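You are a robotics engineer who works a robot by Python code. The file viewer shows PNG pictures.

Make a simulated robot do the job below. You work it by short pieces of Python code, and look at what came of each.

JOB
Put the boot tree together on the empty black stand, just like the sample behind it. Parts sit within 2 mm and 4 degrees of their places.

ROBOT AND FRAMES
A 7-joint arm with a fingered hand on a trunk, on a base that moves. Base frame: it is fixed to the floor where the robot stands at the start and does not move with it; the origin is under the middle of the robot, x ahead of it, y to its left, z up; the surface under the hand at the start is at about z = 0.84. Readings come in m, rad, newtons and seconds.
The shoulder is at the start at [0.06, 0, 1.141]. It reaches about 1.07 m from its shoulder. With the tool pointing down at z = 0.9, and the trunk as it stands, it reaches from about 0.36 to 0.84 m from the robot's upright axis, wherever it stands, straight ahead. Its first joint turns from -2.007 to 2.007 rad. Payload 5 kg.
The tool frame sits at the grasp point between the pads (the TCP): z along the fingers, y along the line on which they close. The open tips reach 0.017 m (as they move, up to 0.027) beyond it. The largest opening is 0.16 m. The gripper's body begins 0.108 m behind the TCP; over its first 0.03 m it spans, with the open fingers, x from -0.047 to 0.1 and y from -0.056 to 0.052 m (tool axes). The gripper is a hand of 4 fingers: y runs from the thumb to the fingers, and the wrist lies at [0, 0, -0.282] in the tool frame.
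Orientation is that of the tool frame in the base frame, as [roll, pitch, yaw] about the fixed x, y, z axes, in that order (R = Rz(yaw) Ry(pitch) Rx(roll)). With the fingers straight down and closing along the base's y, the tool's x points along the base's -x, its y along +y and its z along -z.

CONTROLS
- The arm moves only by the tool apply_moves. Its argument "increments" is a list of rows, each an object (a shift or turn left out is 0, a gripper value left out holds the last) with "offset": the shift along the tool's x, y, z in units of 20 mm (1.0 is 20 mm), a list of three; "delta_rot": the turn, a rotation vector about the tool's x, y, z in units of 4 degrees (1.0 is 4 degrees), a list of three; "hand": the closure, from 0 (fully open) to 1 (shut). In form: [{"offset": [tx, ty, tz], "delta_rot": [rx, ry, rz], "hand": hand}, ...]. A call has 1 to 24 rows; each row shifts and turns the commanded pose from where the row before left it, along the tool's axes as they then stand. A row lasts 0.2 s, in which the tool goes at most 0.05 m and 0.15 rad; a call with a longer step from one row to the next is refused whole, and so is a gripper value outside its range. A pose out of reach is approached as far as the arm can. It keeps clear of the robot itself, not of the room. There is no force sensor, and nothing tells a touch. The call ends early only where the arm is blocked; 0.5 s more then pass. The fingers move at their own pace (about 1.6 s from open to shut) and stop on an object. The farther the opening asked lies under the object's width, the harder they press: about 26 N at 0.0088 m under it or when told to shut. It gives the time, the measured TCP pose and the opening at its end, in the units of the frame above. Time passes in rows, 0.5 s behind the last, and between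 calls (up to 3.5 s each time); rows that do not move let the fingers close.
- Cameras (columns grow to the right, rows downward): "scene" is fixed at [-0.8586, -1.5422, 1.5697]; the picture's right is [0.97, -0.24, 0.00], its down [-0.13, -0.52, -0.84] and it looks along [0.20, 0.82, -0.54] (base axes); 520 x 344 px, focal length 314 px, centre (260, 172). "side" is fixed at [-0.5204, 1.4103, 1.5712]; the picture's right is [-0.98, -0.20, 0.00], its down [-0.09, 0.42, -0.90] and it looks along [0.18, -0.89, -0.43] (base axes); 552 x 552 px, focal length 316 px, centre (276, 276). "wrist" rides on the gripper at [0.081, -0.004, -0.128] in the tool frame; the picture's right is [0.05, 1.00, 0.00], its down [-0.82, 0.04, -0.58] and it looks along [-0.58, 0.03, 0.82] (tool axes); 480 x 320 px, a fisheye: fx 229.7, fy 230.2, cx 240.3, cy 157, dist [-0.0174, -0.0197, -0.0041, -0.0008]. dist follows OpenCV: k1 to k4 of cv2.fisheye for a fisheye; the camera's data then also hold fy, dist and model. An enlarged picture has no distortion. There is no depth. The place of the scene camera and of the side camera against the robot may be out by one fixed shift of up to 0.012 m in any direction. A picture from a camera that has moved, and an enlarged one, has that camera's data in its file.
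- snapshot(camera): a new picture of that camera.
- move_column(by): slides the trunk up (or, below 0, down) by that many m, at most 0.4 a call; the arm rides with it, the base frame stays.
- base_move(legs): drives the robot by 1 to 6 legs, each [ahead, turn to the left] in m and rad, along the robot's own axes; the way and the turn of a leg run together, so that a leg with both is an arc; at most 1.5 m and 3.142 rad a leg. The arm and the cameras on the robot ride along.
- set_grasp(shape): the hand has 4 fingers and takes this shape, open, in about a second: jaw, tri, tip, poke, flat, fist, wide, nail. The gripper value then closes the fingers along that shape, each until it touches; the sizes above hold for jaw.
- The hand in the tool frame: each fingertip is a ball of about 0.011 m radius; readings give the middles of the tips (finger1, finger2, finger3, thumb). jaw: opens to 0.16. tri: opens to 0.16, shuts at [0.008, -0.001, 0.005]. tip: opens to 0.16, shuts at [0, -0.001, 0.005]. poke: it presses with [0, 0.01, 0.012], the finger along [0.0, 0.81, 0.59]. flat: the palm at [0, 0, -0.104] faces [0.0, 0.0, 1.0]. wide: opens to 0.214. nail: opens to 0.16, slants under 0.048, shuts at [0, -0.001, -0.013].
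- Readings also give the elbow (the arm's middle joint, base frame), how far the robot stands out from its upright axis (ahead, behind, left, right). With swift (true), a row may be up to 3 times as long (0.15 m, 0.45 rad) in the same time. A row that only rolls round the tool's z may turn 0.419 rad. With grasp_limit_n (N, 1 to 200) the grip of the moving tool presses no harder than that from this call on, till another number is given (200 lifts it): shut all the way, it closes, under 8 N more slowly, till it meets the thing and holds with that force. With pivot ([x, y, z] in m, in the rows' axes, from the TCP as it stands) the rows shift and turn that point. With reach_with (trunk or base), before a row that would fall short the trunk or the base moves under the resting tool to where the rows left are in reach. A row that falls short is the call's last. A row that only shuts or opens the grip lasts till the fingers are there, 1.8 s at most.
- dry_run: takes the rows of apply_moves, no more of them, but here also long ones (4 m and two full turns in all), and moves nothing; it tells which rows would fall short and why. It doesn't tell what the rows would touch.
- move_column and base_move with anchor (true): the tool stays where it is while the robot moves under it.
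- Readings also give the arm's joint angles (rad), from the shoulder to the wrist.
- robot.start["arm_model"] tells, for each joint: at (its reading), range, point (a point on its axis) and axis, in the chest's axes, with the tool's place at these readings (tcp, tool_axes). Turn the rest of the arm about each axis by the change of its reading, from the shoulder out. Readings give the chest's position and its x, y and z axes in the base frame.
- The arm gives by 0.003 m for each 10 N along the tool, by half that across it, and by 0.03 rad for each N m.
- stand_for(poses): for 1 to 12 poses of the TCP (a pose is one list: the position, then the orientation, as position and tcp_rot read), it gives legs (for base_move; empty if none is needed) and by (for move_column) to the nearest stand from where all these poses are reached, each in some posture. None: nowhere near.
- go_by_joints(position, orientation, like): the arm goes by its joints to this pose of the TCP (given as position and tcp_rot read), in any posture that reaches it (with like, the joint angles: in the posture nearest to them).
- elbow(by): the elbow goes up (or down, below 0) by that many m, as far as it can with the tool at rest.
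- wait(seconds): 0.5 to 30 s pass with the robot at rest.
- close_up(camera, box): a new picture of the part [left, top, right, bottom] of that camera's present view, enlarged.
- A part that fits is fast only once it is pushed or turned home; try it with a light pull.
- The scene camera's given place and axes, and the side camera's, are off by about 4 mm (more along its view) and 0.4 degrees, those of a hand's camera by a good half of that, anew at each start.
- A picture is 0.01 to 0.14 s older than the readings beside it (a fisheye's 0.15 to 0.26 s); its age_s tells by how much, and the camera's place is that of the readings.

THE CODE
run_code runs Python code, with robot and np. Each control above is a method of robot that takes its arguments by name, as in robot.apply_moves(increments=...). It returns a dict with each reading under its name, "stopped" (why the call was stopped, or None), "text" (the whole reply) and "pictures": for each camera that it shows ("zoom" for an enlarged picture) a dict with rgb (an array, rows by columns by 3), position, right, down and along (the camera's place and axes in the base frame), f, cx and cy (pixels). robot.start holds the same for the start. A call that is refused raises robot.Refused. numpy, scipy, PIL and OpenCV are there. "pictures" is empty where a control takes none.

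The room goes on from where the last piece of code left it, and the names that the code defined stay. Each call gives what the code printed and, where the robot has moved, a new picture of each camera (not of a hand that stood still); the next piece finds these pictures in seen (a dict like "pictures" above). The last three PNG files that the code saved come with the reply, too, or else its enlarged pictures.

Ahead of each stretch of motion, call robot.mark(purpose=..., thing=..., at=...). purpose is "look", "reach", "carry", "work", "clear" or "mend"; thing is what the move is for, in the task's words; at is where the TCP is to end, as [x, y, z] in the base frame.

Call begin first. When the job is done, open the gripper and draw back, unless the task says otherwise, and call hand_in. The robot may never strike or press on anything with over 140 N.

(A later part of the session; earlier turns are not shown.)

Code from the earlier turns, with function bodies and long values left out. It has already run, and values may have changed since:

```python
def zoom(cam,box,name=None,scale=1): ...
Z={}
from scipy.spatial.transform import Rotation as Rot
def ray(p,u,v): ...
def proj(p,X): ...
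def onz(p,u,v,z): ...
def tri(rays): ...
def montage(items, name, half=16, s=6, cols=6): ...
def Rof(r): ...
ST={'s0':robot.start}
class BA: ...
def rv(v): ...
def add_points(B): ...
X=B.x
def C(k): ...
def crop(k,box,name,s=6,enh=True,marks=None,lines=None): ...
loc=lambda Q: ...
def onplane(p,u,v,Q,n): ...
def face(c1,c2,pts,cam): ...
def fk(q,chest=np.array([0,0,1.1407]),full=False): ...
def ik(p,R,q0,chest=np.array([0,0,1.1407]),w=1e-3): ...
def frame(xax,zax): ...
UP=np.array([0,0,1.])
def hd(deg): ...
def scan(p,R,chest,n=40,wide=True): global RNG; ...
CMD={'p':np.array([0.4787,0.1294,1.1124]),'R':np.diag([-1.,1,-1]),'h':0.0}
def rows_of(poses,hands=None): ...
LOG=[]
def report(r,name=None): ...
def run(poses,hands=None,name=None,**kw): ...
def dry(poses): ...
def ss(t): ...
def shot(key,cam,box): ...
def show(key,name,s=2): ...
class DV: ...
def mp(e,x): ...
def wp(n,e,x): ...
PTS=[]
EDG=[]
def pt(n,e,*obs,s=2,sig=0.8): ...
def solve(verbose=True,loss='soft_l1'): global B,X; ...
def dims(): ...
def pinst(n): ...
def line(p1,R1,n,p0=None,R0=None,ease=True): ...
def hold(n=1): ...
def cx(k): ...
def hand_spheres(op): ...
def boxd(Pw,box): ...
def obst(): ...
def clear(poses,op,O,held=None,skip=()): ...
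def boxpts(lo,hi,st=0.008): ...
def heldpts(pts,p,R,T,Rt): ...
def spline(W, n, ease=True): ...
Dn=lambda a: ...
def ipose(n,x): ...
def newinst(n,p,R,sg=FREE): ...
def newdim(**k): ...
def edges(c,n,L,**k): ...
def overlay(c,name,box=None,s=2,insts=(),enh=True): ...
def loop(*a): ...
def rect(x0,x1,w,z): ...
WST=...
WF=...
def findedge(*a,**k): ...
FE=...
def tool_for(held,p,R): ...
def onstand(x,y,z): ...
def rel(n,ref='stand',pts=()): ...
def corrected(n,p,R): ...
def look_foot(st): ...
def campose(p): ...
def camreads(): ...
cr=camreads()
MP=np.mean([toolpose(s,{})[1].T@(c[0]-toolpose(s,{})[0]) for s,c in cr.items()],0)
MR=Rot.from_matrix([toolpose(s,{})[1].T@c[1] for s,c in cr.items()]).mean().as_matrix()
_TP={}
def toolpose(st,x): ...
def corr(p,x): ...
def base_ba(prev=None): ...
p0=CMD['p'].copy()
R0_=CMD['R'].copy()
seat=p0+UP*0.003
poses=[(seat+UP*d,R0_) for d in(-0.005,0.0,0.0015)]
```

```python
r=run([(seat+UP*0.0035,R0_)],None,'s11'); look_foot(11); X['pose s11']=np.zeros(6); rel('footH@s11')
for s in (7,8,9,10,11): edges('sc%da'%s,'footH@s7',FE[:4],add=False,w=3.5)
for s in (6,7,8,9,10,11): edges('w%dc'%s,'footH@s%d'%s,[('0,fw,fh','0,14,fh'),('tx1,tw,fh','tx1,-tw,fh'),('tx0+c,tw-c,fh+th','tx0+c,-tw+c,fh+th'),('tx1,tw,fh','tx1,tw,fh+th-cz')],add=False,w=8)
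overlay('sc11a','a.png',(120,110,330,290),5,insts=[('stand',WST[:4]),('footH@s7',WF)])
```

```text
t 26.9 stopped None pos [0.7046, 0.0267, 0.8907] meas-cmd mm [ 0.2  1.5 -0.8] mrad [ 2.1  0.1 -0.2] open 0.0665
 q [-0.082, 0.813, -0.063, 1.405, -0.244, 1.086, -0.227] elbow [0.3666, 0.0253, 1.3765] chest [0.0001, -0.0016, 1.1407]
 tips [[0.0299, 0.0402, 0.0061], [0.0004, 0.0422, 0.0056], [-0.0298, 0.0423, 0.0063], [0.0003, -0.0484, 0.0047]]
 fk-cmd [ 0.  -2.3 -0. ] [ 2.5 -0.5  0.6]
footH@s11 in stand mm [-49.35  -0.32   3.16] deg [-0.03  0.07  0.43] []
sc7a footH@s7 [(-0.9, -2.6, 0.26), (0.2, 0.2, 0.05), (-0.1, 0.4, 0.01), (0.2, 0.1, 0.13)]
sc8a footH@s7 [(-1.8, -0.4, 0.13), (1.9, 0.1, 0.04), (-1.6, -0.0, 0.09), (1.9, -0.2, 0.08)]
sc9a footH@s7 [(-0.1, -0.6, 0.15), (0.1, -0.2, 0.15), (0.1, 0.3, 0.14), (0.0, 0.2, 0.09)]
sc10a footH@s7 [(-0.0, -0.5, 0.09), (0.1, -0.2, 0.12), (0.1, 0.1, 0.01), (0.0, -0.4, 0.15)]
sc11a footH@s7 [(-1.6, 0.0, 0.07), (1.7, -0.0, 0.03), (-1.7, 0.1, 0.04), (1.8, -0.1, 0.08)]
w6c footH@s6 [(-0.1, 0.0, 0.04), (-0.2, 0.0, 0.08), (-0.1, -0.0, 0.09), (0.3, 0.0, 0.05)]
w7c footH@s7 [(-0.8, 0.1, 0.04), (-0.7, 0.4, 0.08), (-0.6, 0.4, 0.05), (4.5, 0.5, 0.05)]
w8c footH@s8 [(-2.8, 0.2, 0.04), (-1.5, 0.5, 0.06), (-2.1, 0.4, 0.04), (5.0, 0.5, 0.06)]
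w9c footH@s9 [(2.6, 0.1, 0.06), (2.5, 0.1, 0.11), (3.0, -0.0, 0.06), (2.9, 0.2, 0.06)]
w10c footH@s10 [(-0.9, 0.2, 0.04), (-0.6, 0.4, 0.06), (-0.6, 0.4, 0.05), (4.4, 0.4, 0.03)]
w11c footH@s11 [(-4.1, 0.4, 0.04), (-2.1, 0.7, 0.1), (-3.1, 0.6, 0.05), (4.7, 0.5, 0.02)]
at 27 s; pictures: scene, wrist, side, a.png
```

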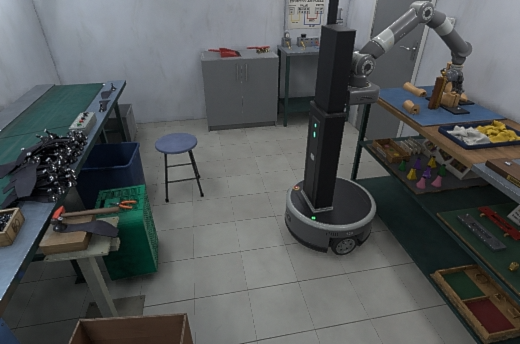

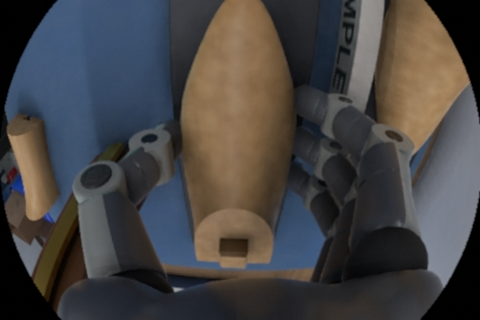

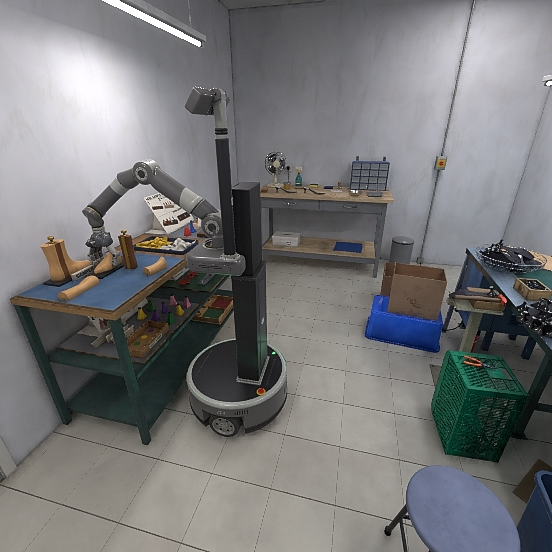

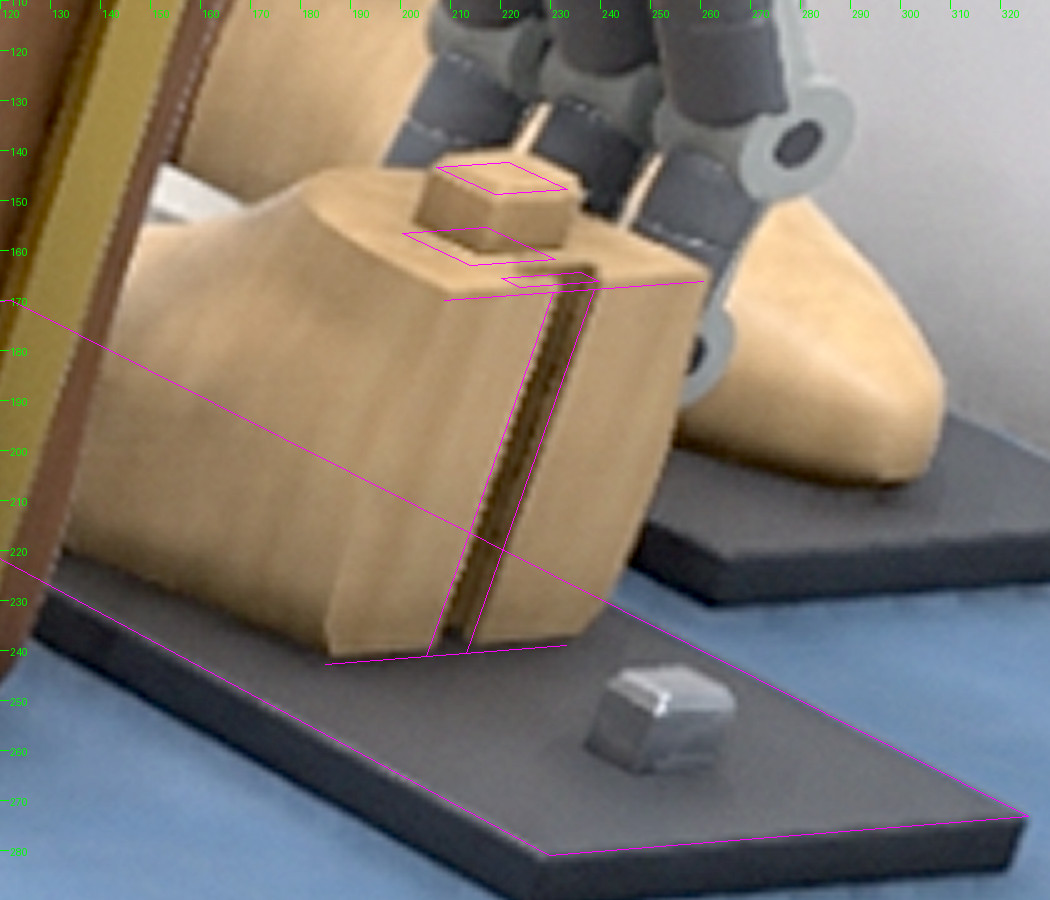

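```python
robot.mark(purpose='carry',thing='foot of the boot tree',at=[float(a) for a in seat])
r=run([(seat,R0_),(seat-UP*0.002,R0_)],None,None)
newinst('footS',*onstand(-50.3,0,0),[1e-3,1e-3,1,1,1,1])
O=obst(); O['foot']=[(*ipose('footS',X),[0,-.033,0],[.068,.033,.071]),(*ipose('footS',X),[.015,-.01,0],[.035,.01,.083]),(*ipose('footS',X),[.068,-.035,0],[.10,.035,.06]),(*ipose('footS',X),[.10,-.033,0],[.135,.033,.046]),(*ipose('footS',X),[.135,-.022,0],[.171,.022,.033])]
psh,Rsh=ipose('shin0',X); pinst('shin0')
for uv in [(478,830),(471,800),(471,770),(485,738),(515,726),(550,738),(585,780),(603,825),(612,866)]:
    print((Rsh.T@(onplane(C('si1'),uv[0]/2,uv[1]/2,psh+Rsh[:,2]*0.1203,Rsh[:,2])-psh)*1000).round(1))
tilt=np.radians(3)
Rg=frame(-Rsh[:,2],-UP)@rv([0,tilt,0]); print(Rg)
pg=psh+Rsh@np.array([0.020,0,0.076])+Rg[:,1]*0.001
ph=pg-Rg[:,2]*0.085
rise=spline([(0.6,seat+[0.001,0.004,0.065],R0_),(1,seat+[-0.005,0.035,0.115],Dn(76))],7)
sv=dict(CMD); CMD['p'],CMD['R']=rise[-1]
tr=spline([(0.2,[0.665,0.11,1.02],Dn(40)),(0.45,[0.575,0.135,1.02],Dn(-8)),(0.75,[0.47,0.08,1.0],Dn(-65)),(0.9,ph+[0.003,0.012,0.012],rv([0,0,0.25])@Rg),(1,ph,Rg)],24,ease=False)
CMD.update(sv)
clear(rise,0.084,O,skip=['foot']); clear(rise[3:]+tr+[(pg,Rg)],0.084,O,skip=['stand','pegs'])
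rows=rows_of(rise+tr); print([round(np.linalg.norm(a['delta_rot'])*np.radians(4),3) for a in rows])
print(robot.dry_run(increments=rows_of([rise[-1]]+tr[1::2]+[(pg,Rg)]))['text'])
```

```text
t 27.5 stopped None pos [0.7039, 0.026, 0.8892] meas-cmd mm [-0.5  0.8  3.2] mrad [ 0.2  2.2 -0.2] open 0.0665
 q [-0.084, 0.82, -0.063, 1.401, -0.244, 1.086, -0.225] elbow [0.3685, 0.0225, 1.3725] chest [-0.0003, -0.0016, 1.1408]
 tips [[0.0299, 0.0402, 0.0061], [0.0004, 0.0422, 0.0056], [-0.0298, 0.0423, 0.0063], [0.0003, -0.0484, 0.0047]]
 fk-cmd [-0.3 -1.   2.4] [2.1 2.5 0.8]
shin0 [ 0.4236 -0.0683  0.8512] x [0. 0. 1.] z [ 0.29   0.957 -0.   ] hdg x 58.59 z 73.14 sd [0.2 0.2 3.7 0.5 0.5 0.5]
[ -0.2  29.6 120.3]
[ 10.2  30.  120.3]
[ 21.2  27.1 120.3]
[ 34.2  17.4 120.3]
[ 41.4   2.2 120.3]
[ 40.5 -13.  120.3]
[ 28.8 -25.5 120.3]
[ 14.3 -29.8 120.3]
[  0.3 -30.4 120.3]
[[-0.2896 -0.957  -0.0152]
 [-0.9557  0.29   -0.0501]
 [ 0.0523  0.     -0.9986]]
hand-key 13@0; hand-sample 2@0; hand-stand 9@0; hand-pegs 29@0; hand-table 21@0
hand-key 15@0; hand-sample 11@0; hand-shin 10@28; hand-table 1@28; hand-foot 4@0
[np.float64(0.0), np.float64(0.0), np.float64(0.0), np.float64(0.0), np.float64(0.074), np.float64(0.067), np.float64(0.046), np.float64(0.131), np.float64(0.131), np.float64(0.131), np.float64(0.131), np.float64(0.133), np.float64(0.14), np.float64(0.14), np.float64(0.14), np.float64(0.14), np.float64(0.14), np.float64(0.139), np.float64(0.138), np.float64(0.138), np.float64(0.138), np.float64(0.138), np.float64(0.138), np.float64(0.138), np.float64(0.138), np.float64(0.134), np.float64(0.134), np.float64(0.134), np.float64(0.122), np.float64(0.104), np.float64(0.104)]
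every row is in reach
fingertips at the last pose, as now bent (base frame): [[0.397, -0.013, 0.867], [0.404, 0.017, 0.865], [0.413, 0.045, 0.864], [0.49, -0.01, 0.867]]
at 28 s; pictures: scene, wrist, side
```

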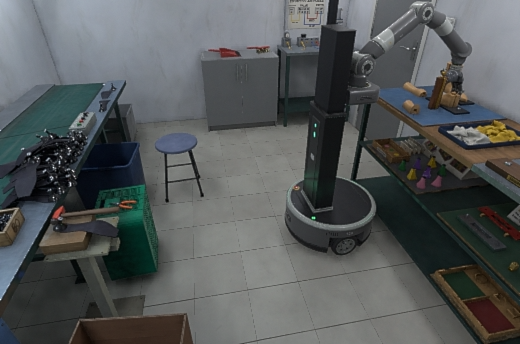

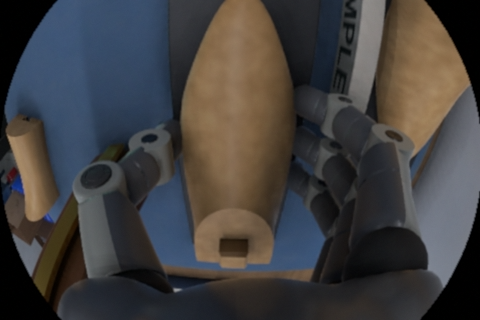

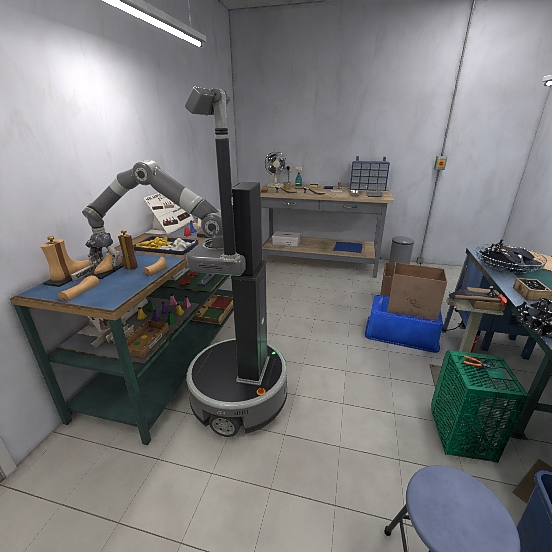

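```python
robot.mark(purpose='clear',thing='foot of the boot tree',at=[float(a) for a in rise[-1][0]])
r=run([(seat,R0_)]+[(seat,R0_)]+rise,[0.51]*9,'s12')
shot('w12a','wrist',[190,90,290,190]); shot('w12b','wrist',[140,0,340,200]); shot('sc12a','scene',[420,70,500,123]); shot('si12a','side',[75,220,155,300]); shot('w12h','wrist',[0,0,480,320])
robot.mark(purpose='reach',thing='shin of the boot tree',at=[float(a) for a in pg])
r=run(tr,[0.48]*24,'s13')
shot('w13a','wrist',[170,20,310,160]); shot('sc13a','scene',[385,70,472,127]); shot('si13a','side',[115,215,195,295]); shot('sc13b','scene',[420,70,500,123]); shot('si13b','side',[75,220,155,300])
X['pose s12']=np.zeros(6); X['pose s13']=np.zeros(6)
WSH=[('0,fw,0','0,-fw,0'),('0,sw,H-fh','0,-sw,H-fh')]+rect('mx0','mx1','mw','0')+rect('nd','hd','hw','0')+rect('nd','hd','hw','H-fh')
overlay('w12a','a.png',insts=[('footS',WF)]); overlay('w13a','b.png',insts=[('shin0',WSH)]); overlay('sc13b','c.png',(120,110,330,290),5,insts=[('footS',WF)])
```

```text
t 29.8 stopped None pos [0.6988, 0.0613, 1.0036] meas-cmd mm [-0.6  1.1  0.6] mrad [ 3.1 -0.2 -5.4] open 0.0783
 q [-0.168, 0.67, -0.112, 1.354, -0.29, 1.321, -0.079] elbow [0.3252, 0.0422, 1.4216] chest [0.0001, -0.0016, 1.1407]
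 tips [[0.0305, 0.0494, 0.0074], [-0.0002, 0.0491, 0.0067], [-0.0297, 0.0484, 0.0061], [-0.0003, -0.0528, 0.0036]]
 fk-cmd [-0.3  0.3 -0.1] [ 3.3 -1.5 -2.2]
t 35.0 stopped None pos [0.4455, 0.0099, 0.9563] meas-cmd mm [-0.5  1.   0.2] mrad [ 3.   1.8 -0.1] open 0.0828
 q [-0.904, 0.284, -0.925, 2.264, 0.044, 0.862, 3.002] elbow [0.1685, 0.084, 1.5063] chest [-0.0001, -0.0001, 1.1409]
 tips [[0.0302, 0.052, 0.0066], [-0.0003, 0.0519, 0.0058], [-0.0297, 0.052, 0.0061], [0.0001, -0.0533, 0.004]]
 fk-cmd [-0.8  0.1  1.1] [5.5 2.8 1.1]
at 35 s; pictures: scene, wrist, side, a.png, b.png, c.png
```

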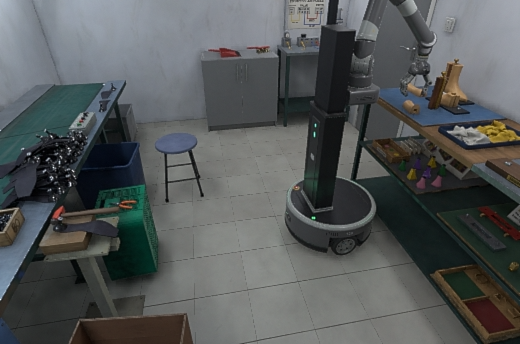

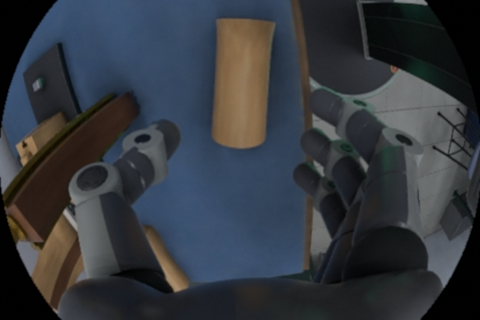

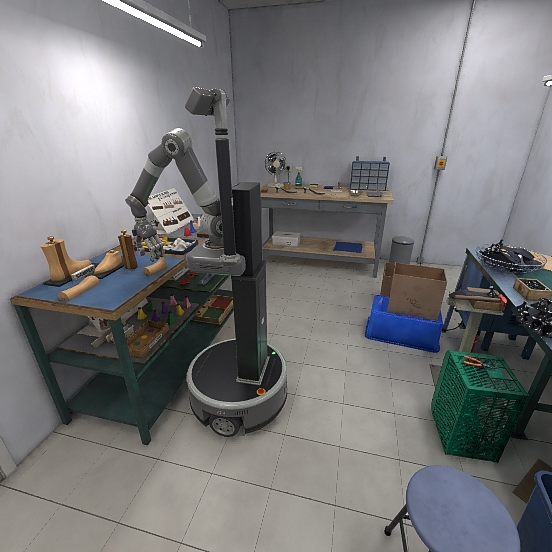

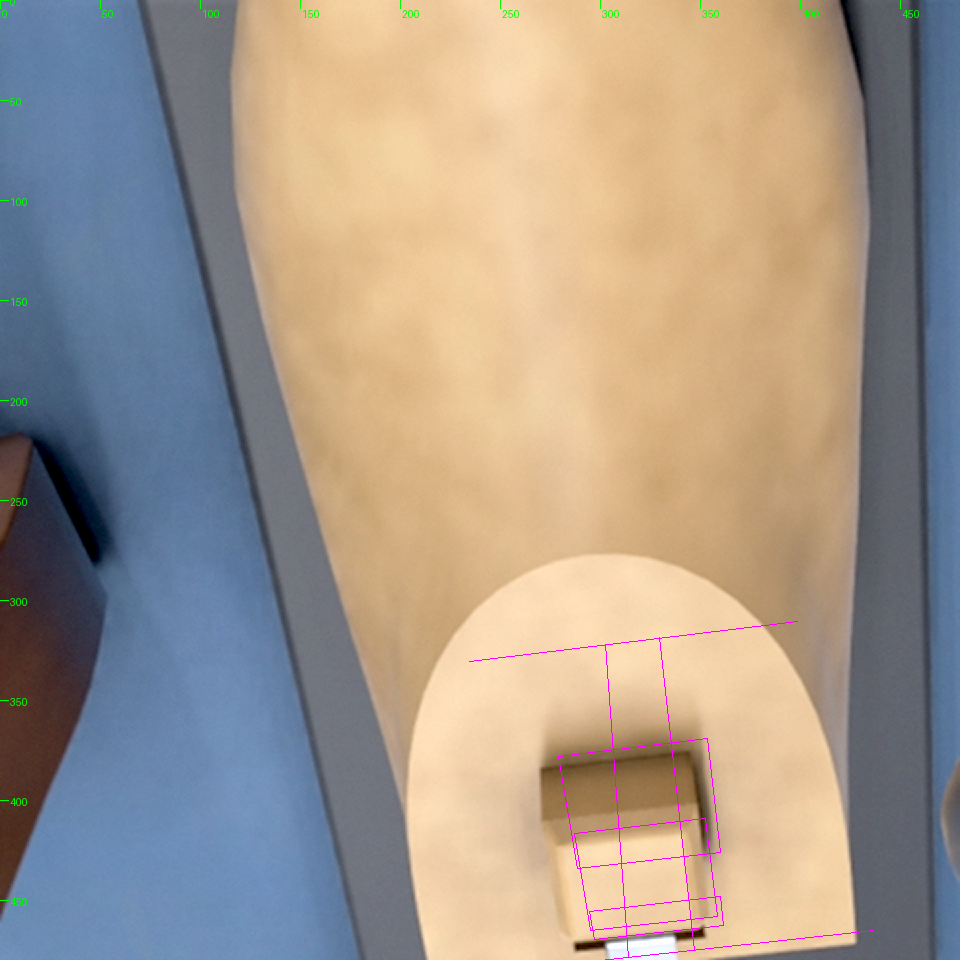

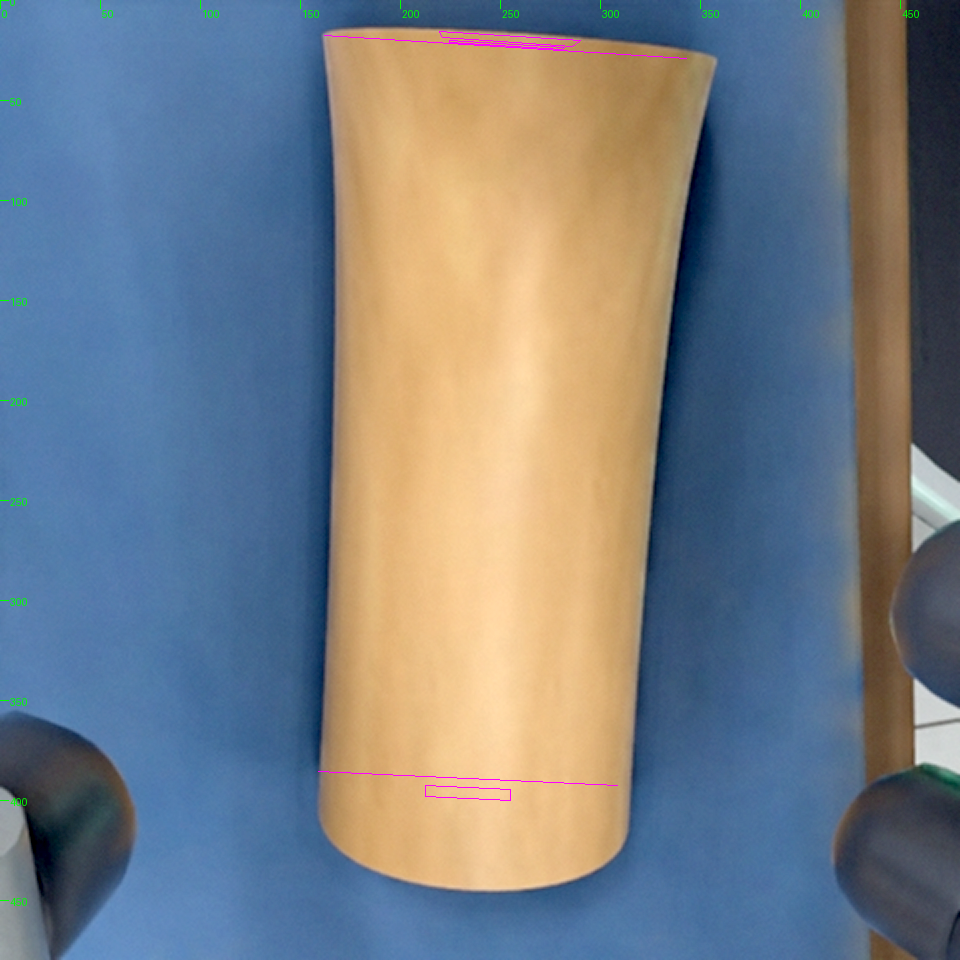

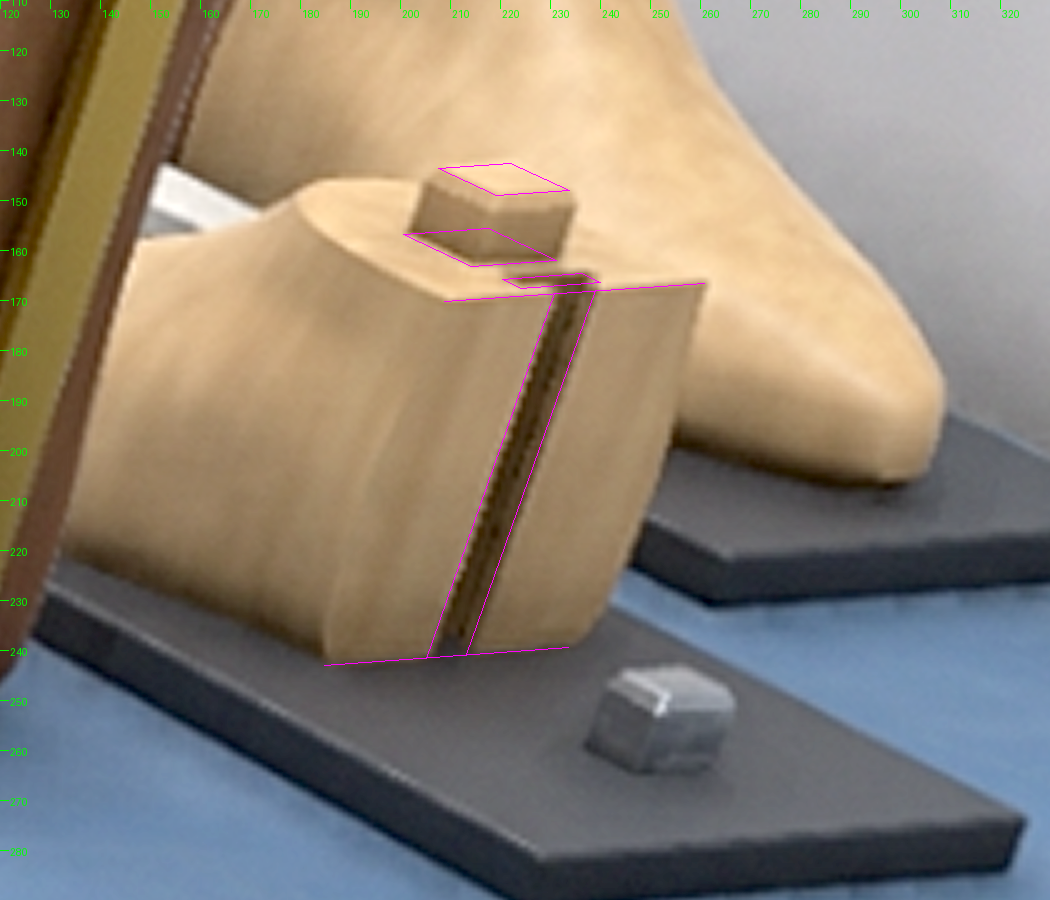

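```python
shot('w13a','wrist',[170,20,310,160]); shot('w13k','wrist',[0,30,150,260])
robot.mark(purpose='reach',thing='shin of the boot tree',at=[float(a) for a in pg])
poses=line(pg,Rg,7)
r=run(poses+[(pg,Rg)],None,'s14'); X['pose s14']=np.zeros(6)
shot('w14a','wrist',[160,0,330,200]); shot('sc14a','scene',[385,80,465,133]); shot('si14a','side',[115,215,195,295])
overlay('w14a','a.png',insts=[('shin0',WSH)]); overlay('sc14a','b.png',insts=[('shin0',WSH)]); overlay('si14a','c.png',insts=[('shin0',WSH)])
```

```text
t 36.8 stopped None pos [0.4449, 0.0054, 0.8718] meas-cmd mm [0.2 0.7 0.6] mrad [ 3.  -1.5  2. ] open 0.0828
 q [-0.864, 0.569, -0.915, 2.302, 0.545, 0.716, 2.646] elbow [0.2292, 0.1527, 1.4547] chest [0.0003, 0.0011, 1.1419]
 tips [[0.0302, 0.052, 0.0066], [-0.0003, 0.0519, 0.0058], [-0.0297, 0.052, 0.0061], [0.0001, -0.0533, 0.004]]
 fk-cmd [0.8 1.8 1.2] [ 4.4 -0.1  0.1]
at 37 s; pictures: scene, wrist, side, a.png, b.png, c.png
```

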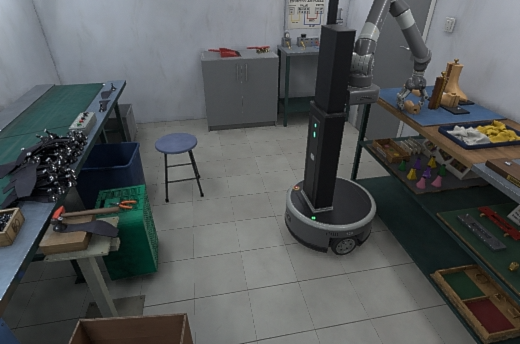

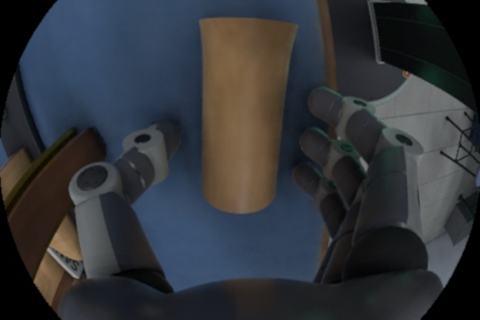

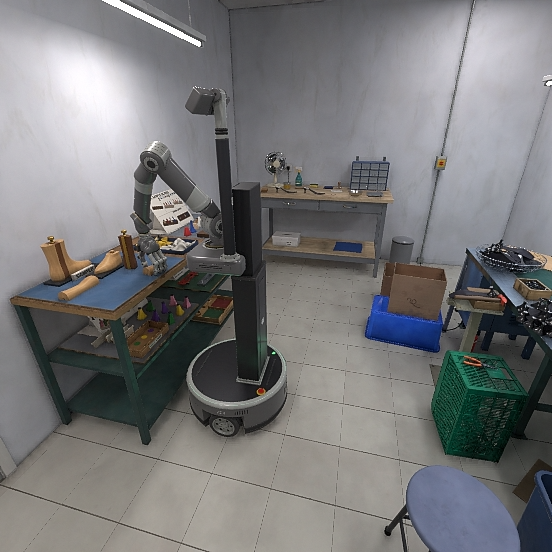

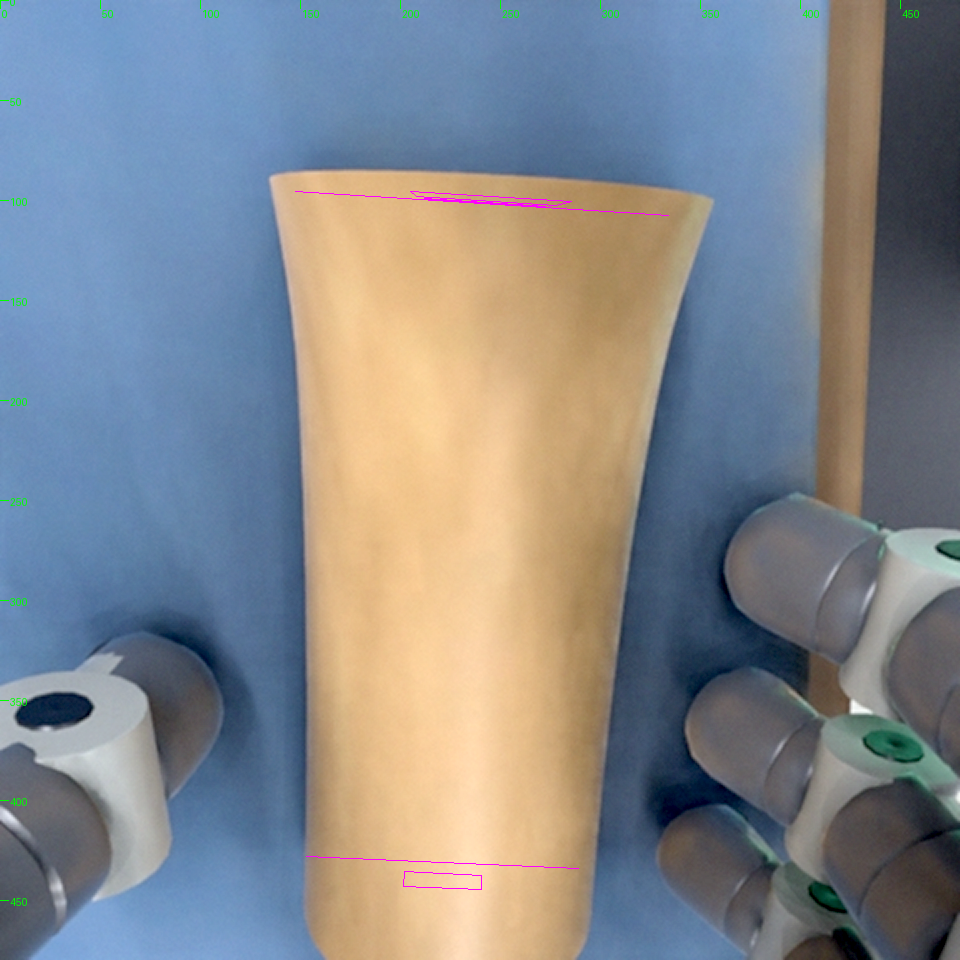

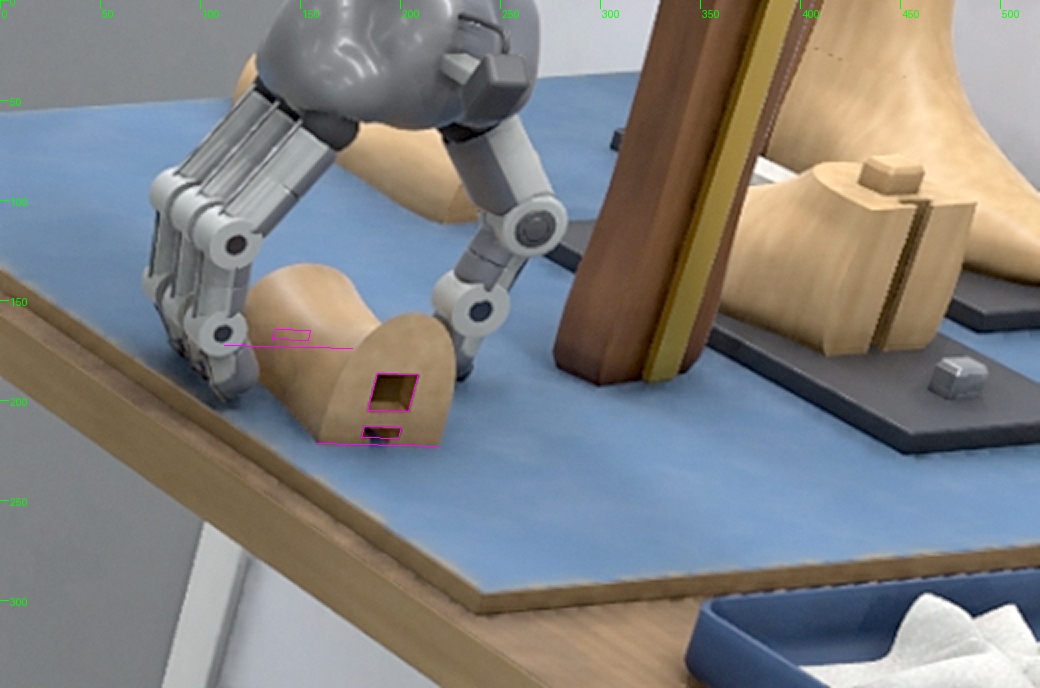

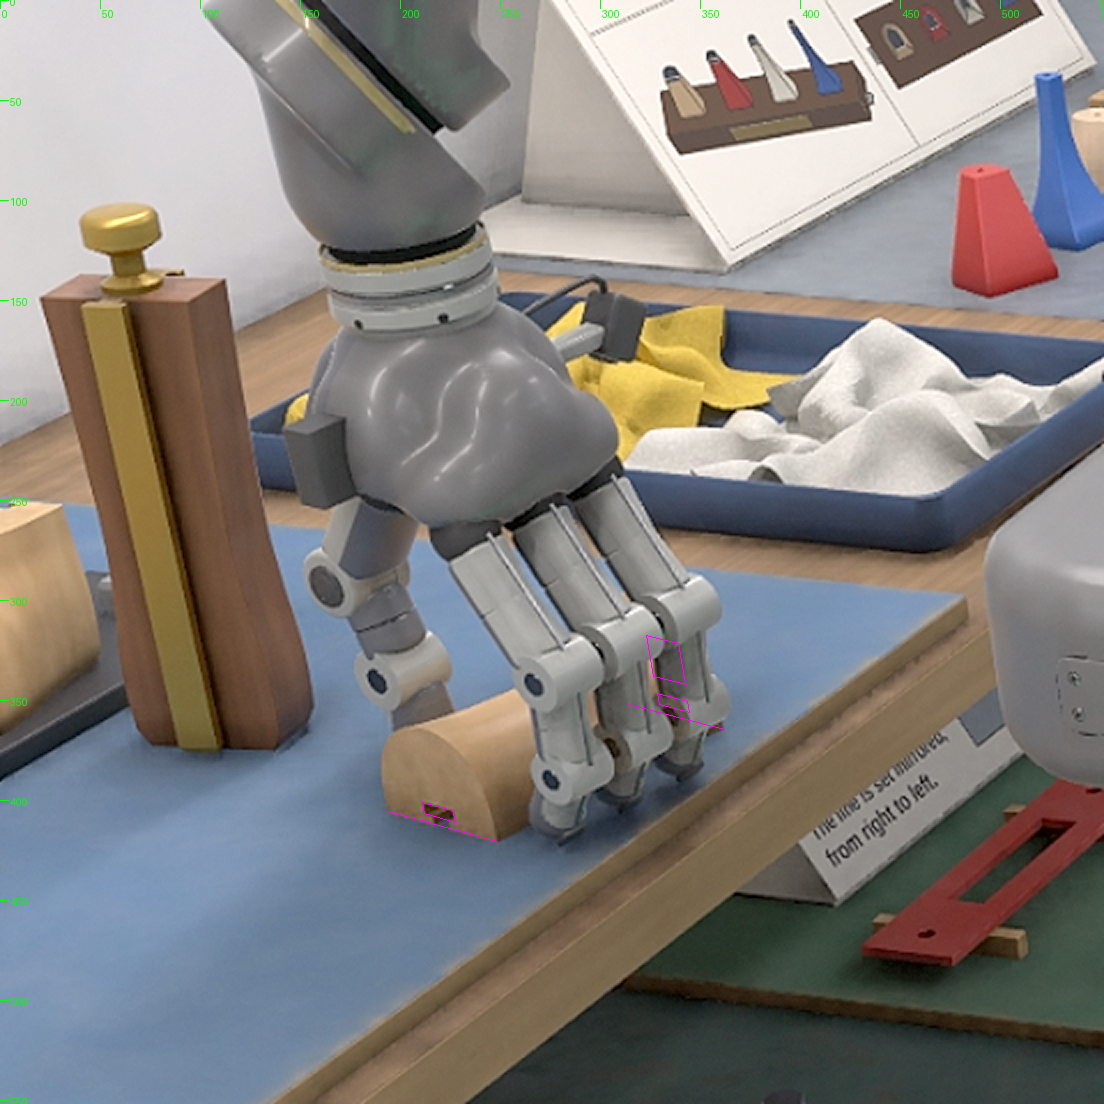

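```python
BOXS=[150,0,340,230]
shot('w14a','wrist',BOXS)
r=run(hold(1),[1.0],'s15'); X['pose s15']=np.zeros(6)
```

```text
t 38.7 stopped None pos [0.4448, 0.0052, 0.8713] meas-cmd mm [0.1 0.5 0.1] mrad [3.7 0.6 1.9] open 0.0529
 q [-0.864, 0.567, -0.915, 2.304, 0.543, 0.714, 2.646] elbow [0.2292, 0.1527, 1.4547] chest [0.0002, 0.0011, 1.1419]
 tips [[0.0302, 0.0343, 0.0059], [0.0005, 0.0361, 0.0057], [-0.0296, 0.0464, 0.0069], [0.0003, -0.0371, 0.0037]]
 fk-cmd [0.  1.4 1.4] [3.7 0.  2. ]
at 39 s; pictures: scene, wrist, side, 116_zoom.png
```

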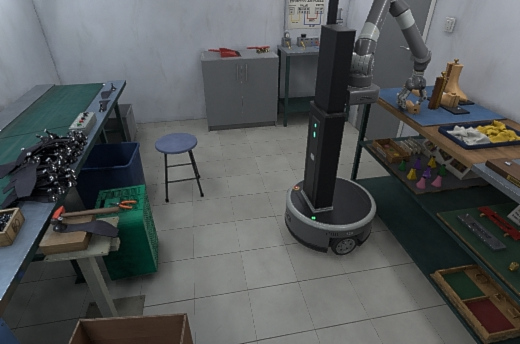

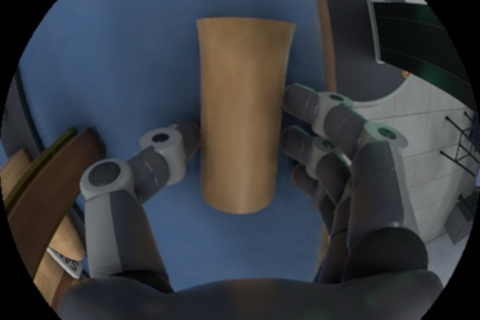

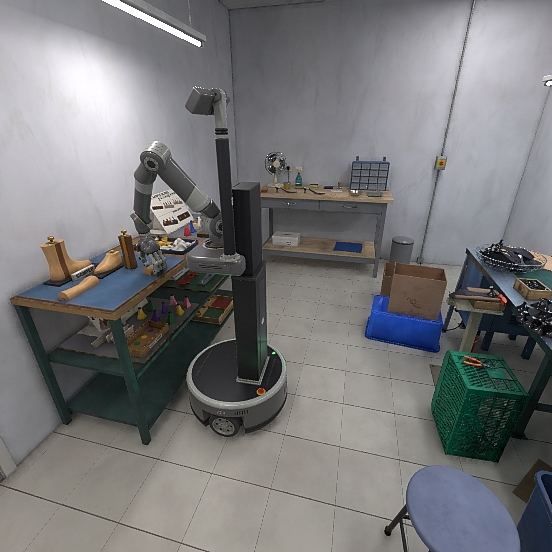

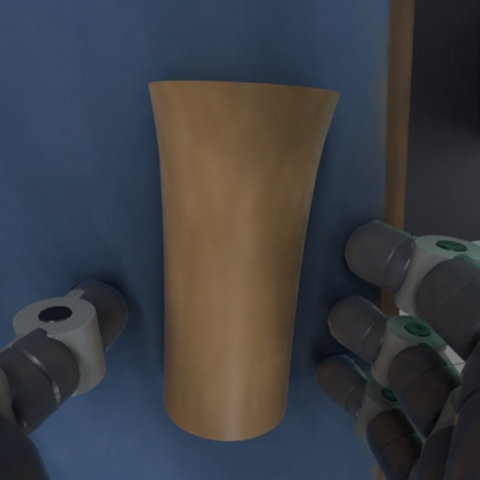

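```python
shot('w15a','wrist',BOXS); shot('sc15a','scene',[385,80,465,133]); shot('si15a','side',[115,215,195,295])
overlay('w15a','a.png',insts=[('shin0',WSH)]); overlay('sc15a','b.png',(120,130,260,250),7,insts=[('shin0',WSH)]); overlay('si15a','c.png',(170,330,310,440),7,insts=[('shin0',WSH)])
```

```text
at 39 s; pictures: a.png, b.png, c.png
```

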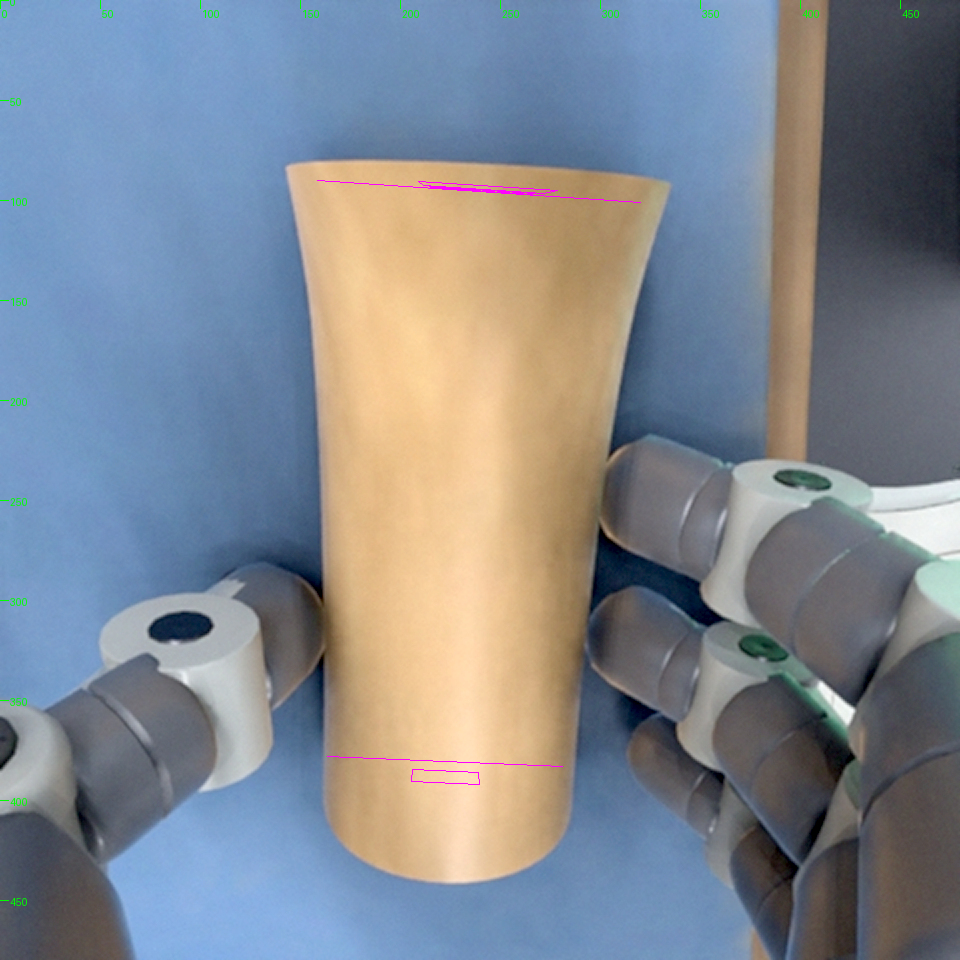

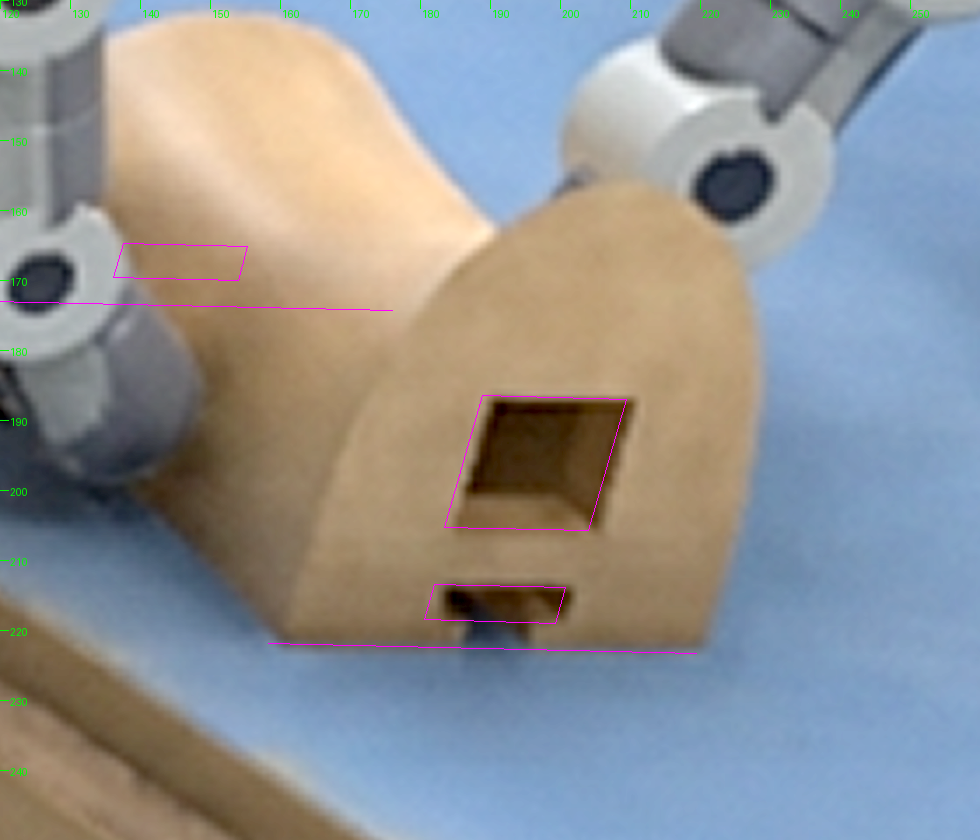

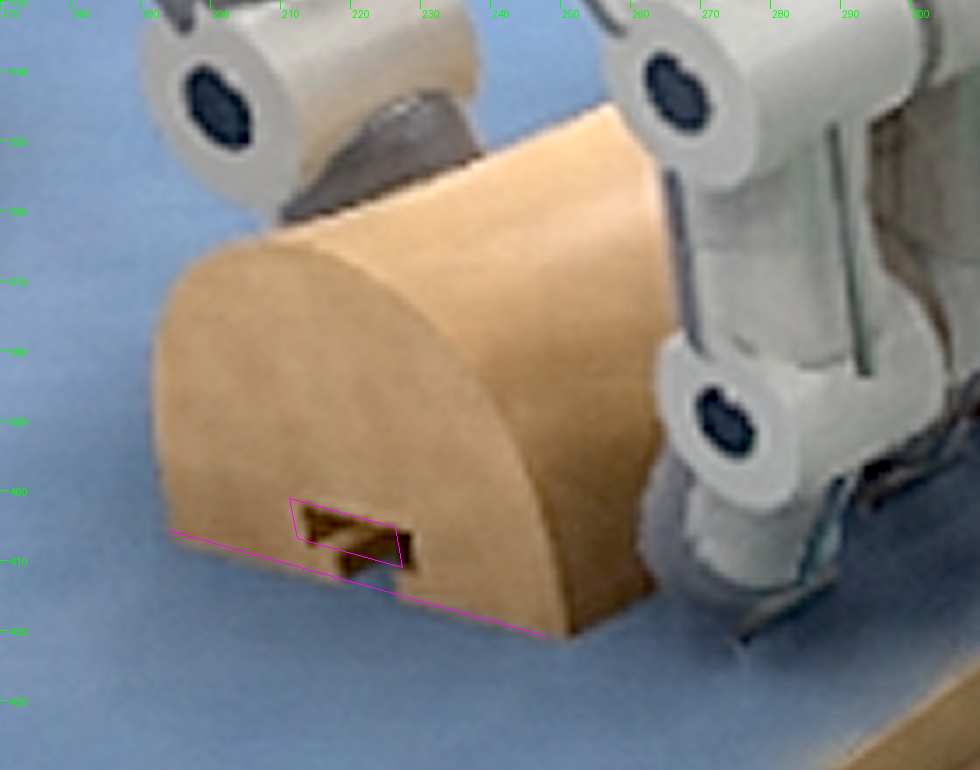

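```python
pShin,RShin=ipose('footS',X); pShin=pShin+UP*0.0702
robot.mark(purpose='carry',thing='shin of the boot tree',at=[0.700,-0.030,1.008])
r=run([(pg+UP*0.004,Rg),(pg+UP*0.008,Rg),(pg+UP*0.010,Rg)],None,'s16'); X['pose s16']=np.zeros(6)
```

```text
t 39.7 stopped None pos [0.4442, 0.0064, 0.8816] meas-cmd mm [-0.5  1.7  0.4] mrad [ 2.5 -3.4  2.1] open 0.051
 q [-0.895, 0.548, -0.948, 2.304, 0.51, 0.733, 2.667] elbow [0.2226, 0.1497, 1.4571] chest [0.0004, 0.0011, 1.1419]
 tips [[0.0302, 0.0343, 0.0059], [0.0005, 0.0361, 0.0057], [-0.0294, 0.04, 0.005], [-0.0003, -0.0362, 0.0037]]
 fk-cmd [0.6 2.3 1.4] [ 2.7 -3.3  0.3]
at 40 s; pictures: scene, wrist, side
```

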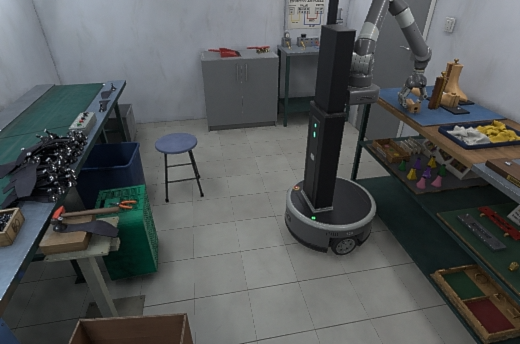

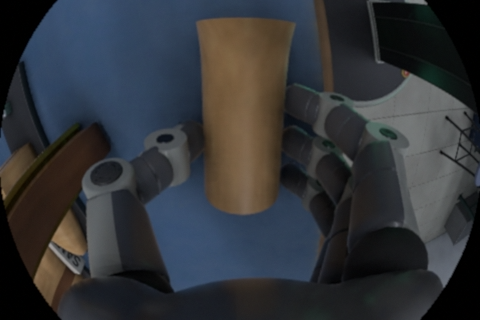

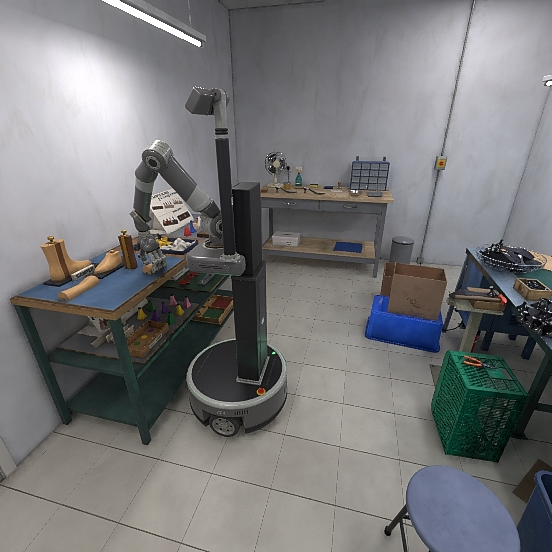

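```python
shot('w16a','wrist',BOXS); shot('sc16a','scene',[385,80,465,133]); shot('si16a','side',[115,215,195,295])
T,R=toolpose('s15',{}); a,A_=ipose('shin0',X); newinst('shinH',R.T@(a-T),R.T@A_)
overlay('w16a','a.png',insts=[('shinH@s16',WSH)]); overlay('sc16a','b.png',(120,120,260,240),7,insts=[('shinH@s16',WSH)]); overlay('si16a','c.png',(170,320,310,430),7,insts=[('shinH@s16',WSH)])
```

```text
at 40 s; pictures: a.png, b.png, c.png
```

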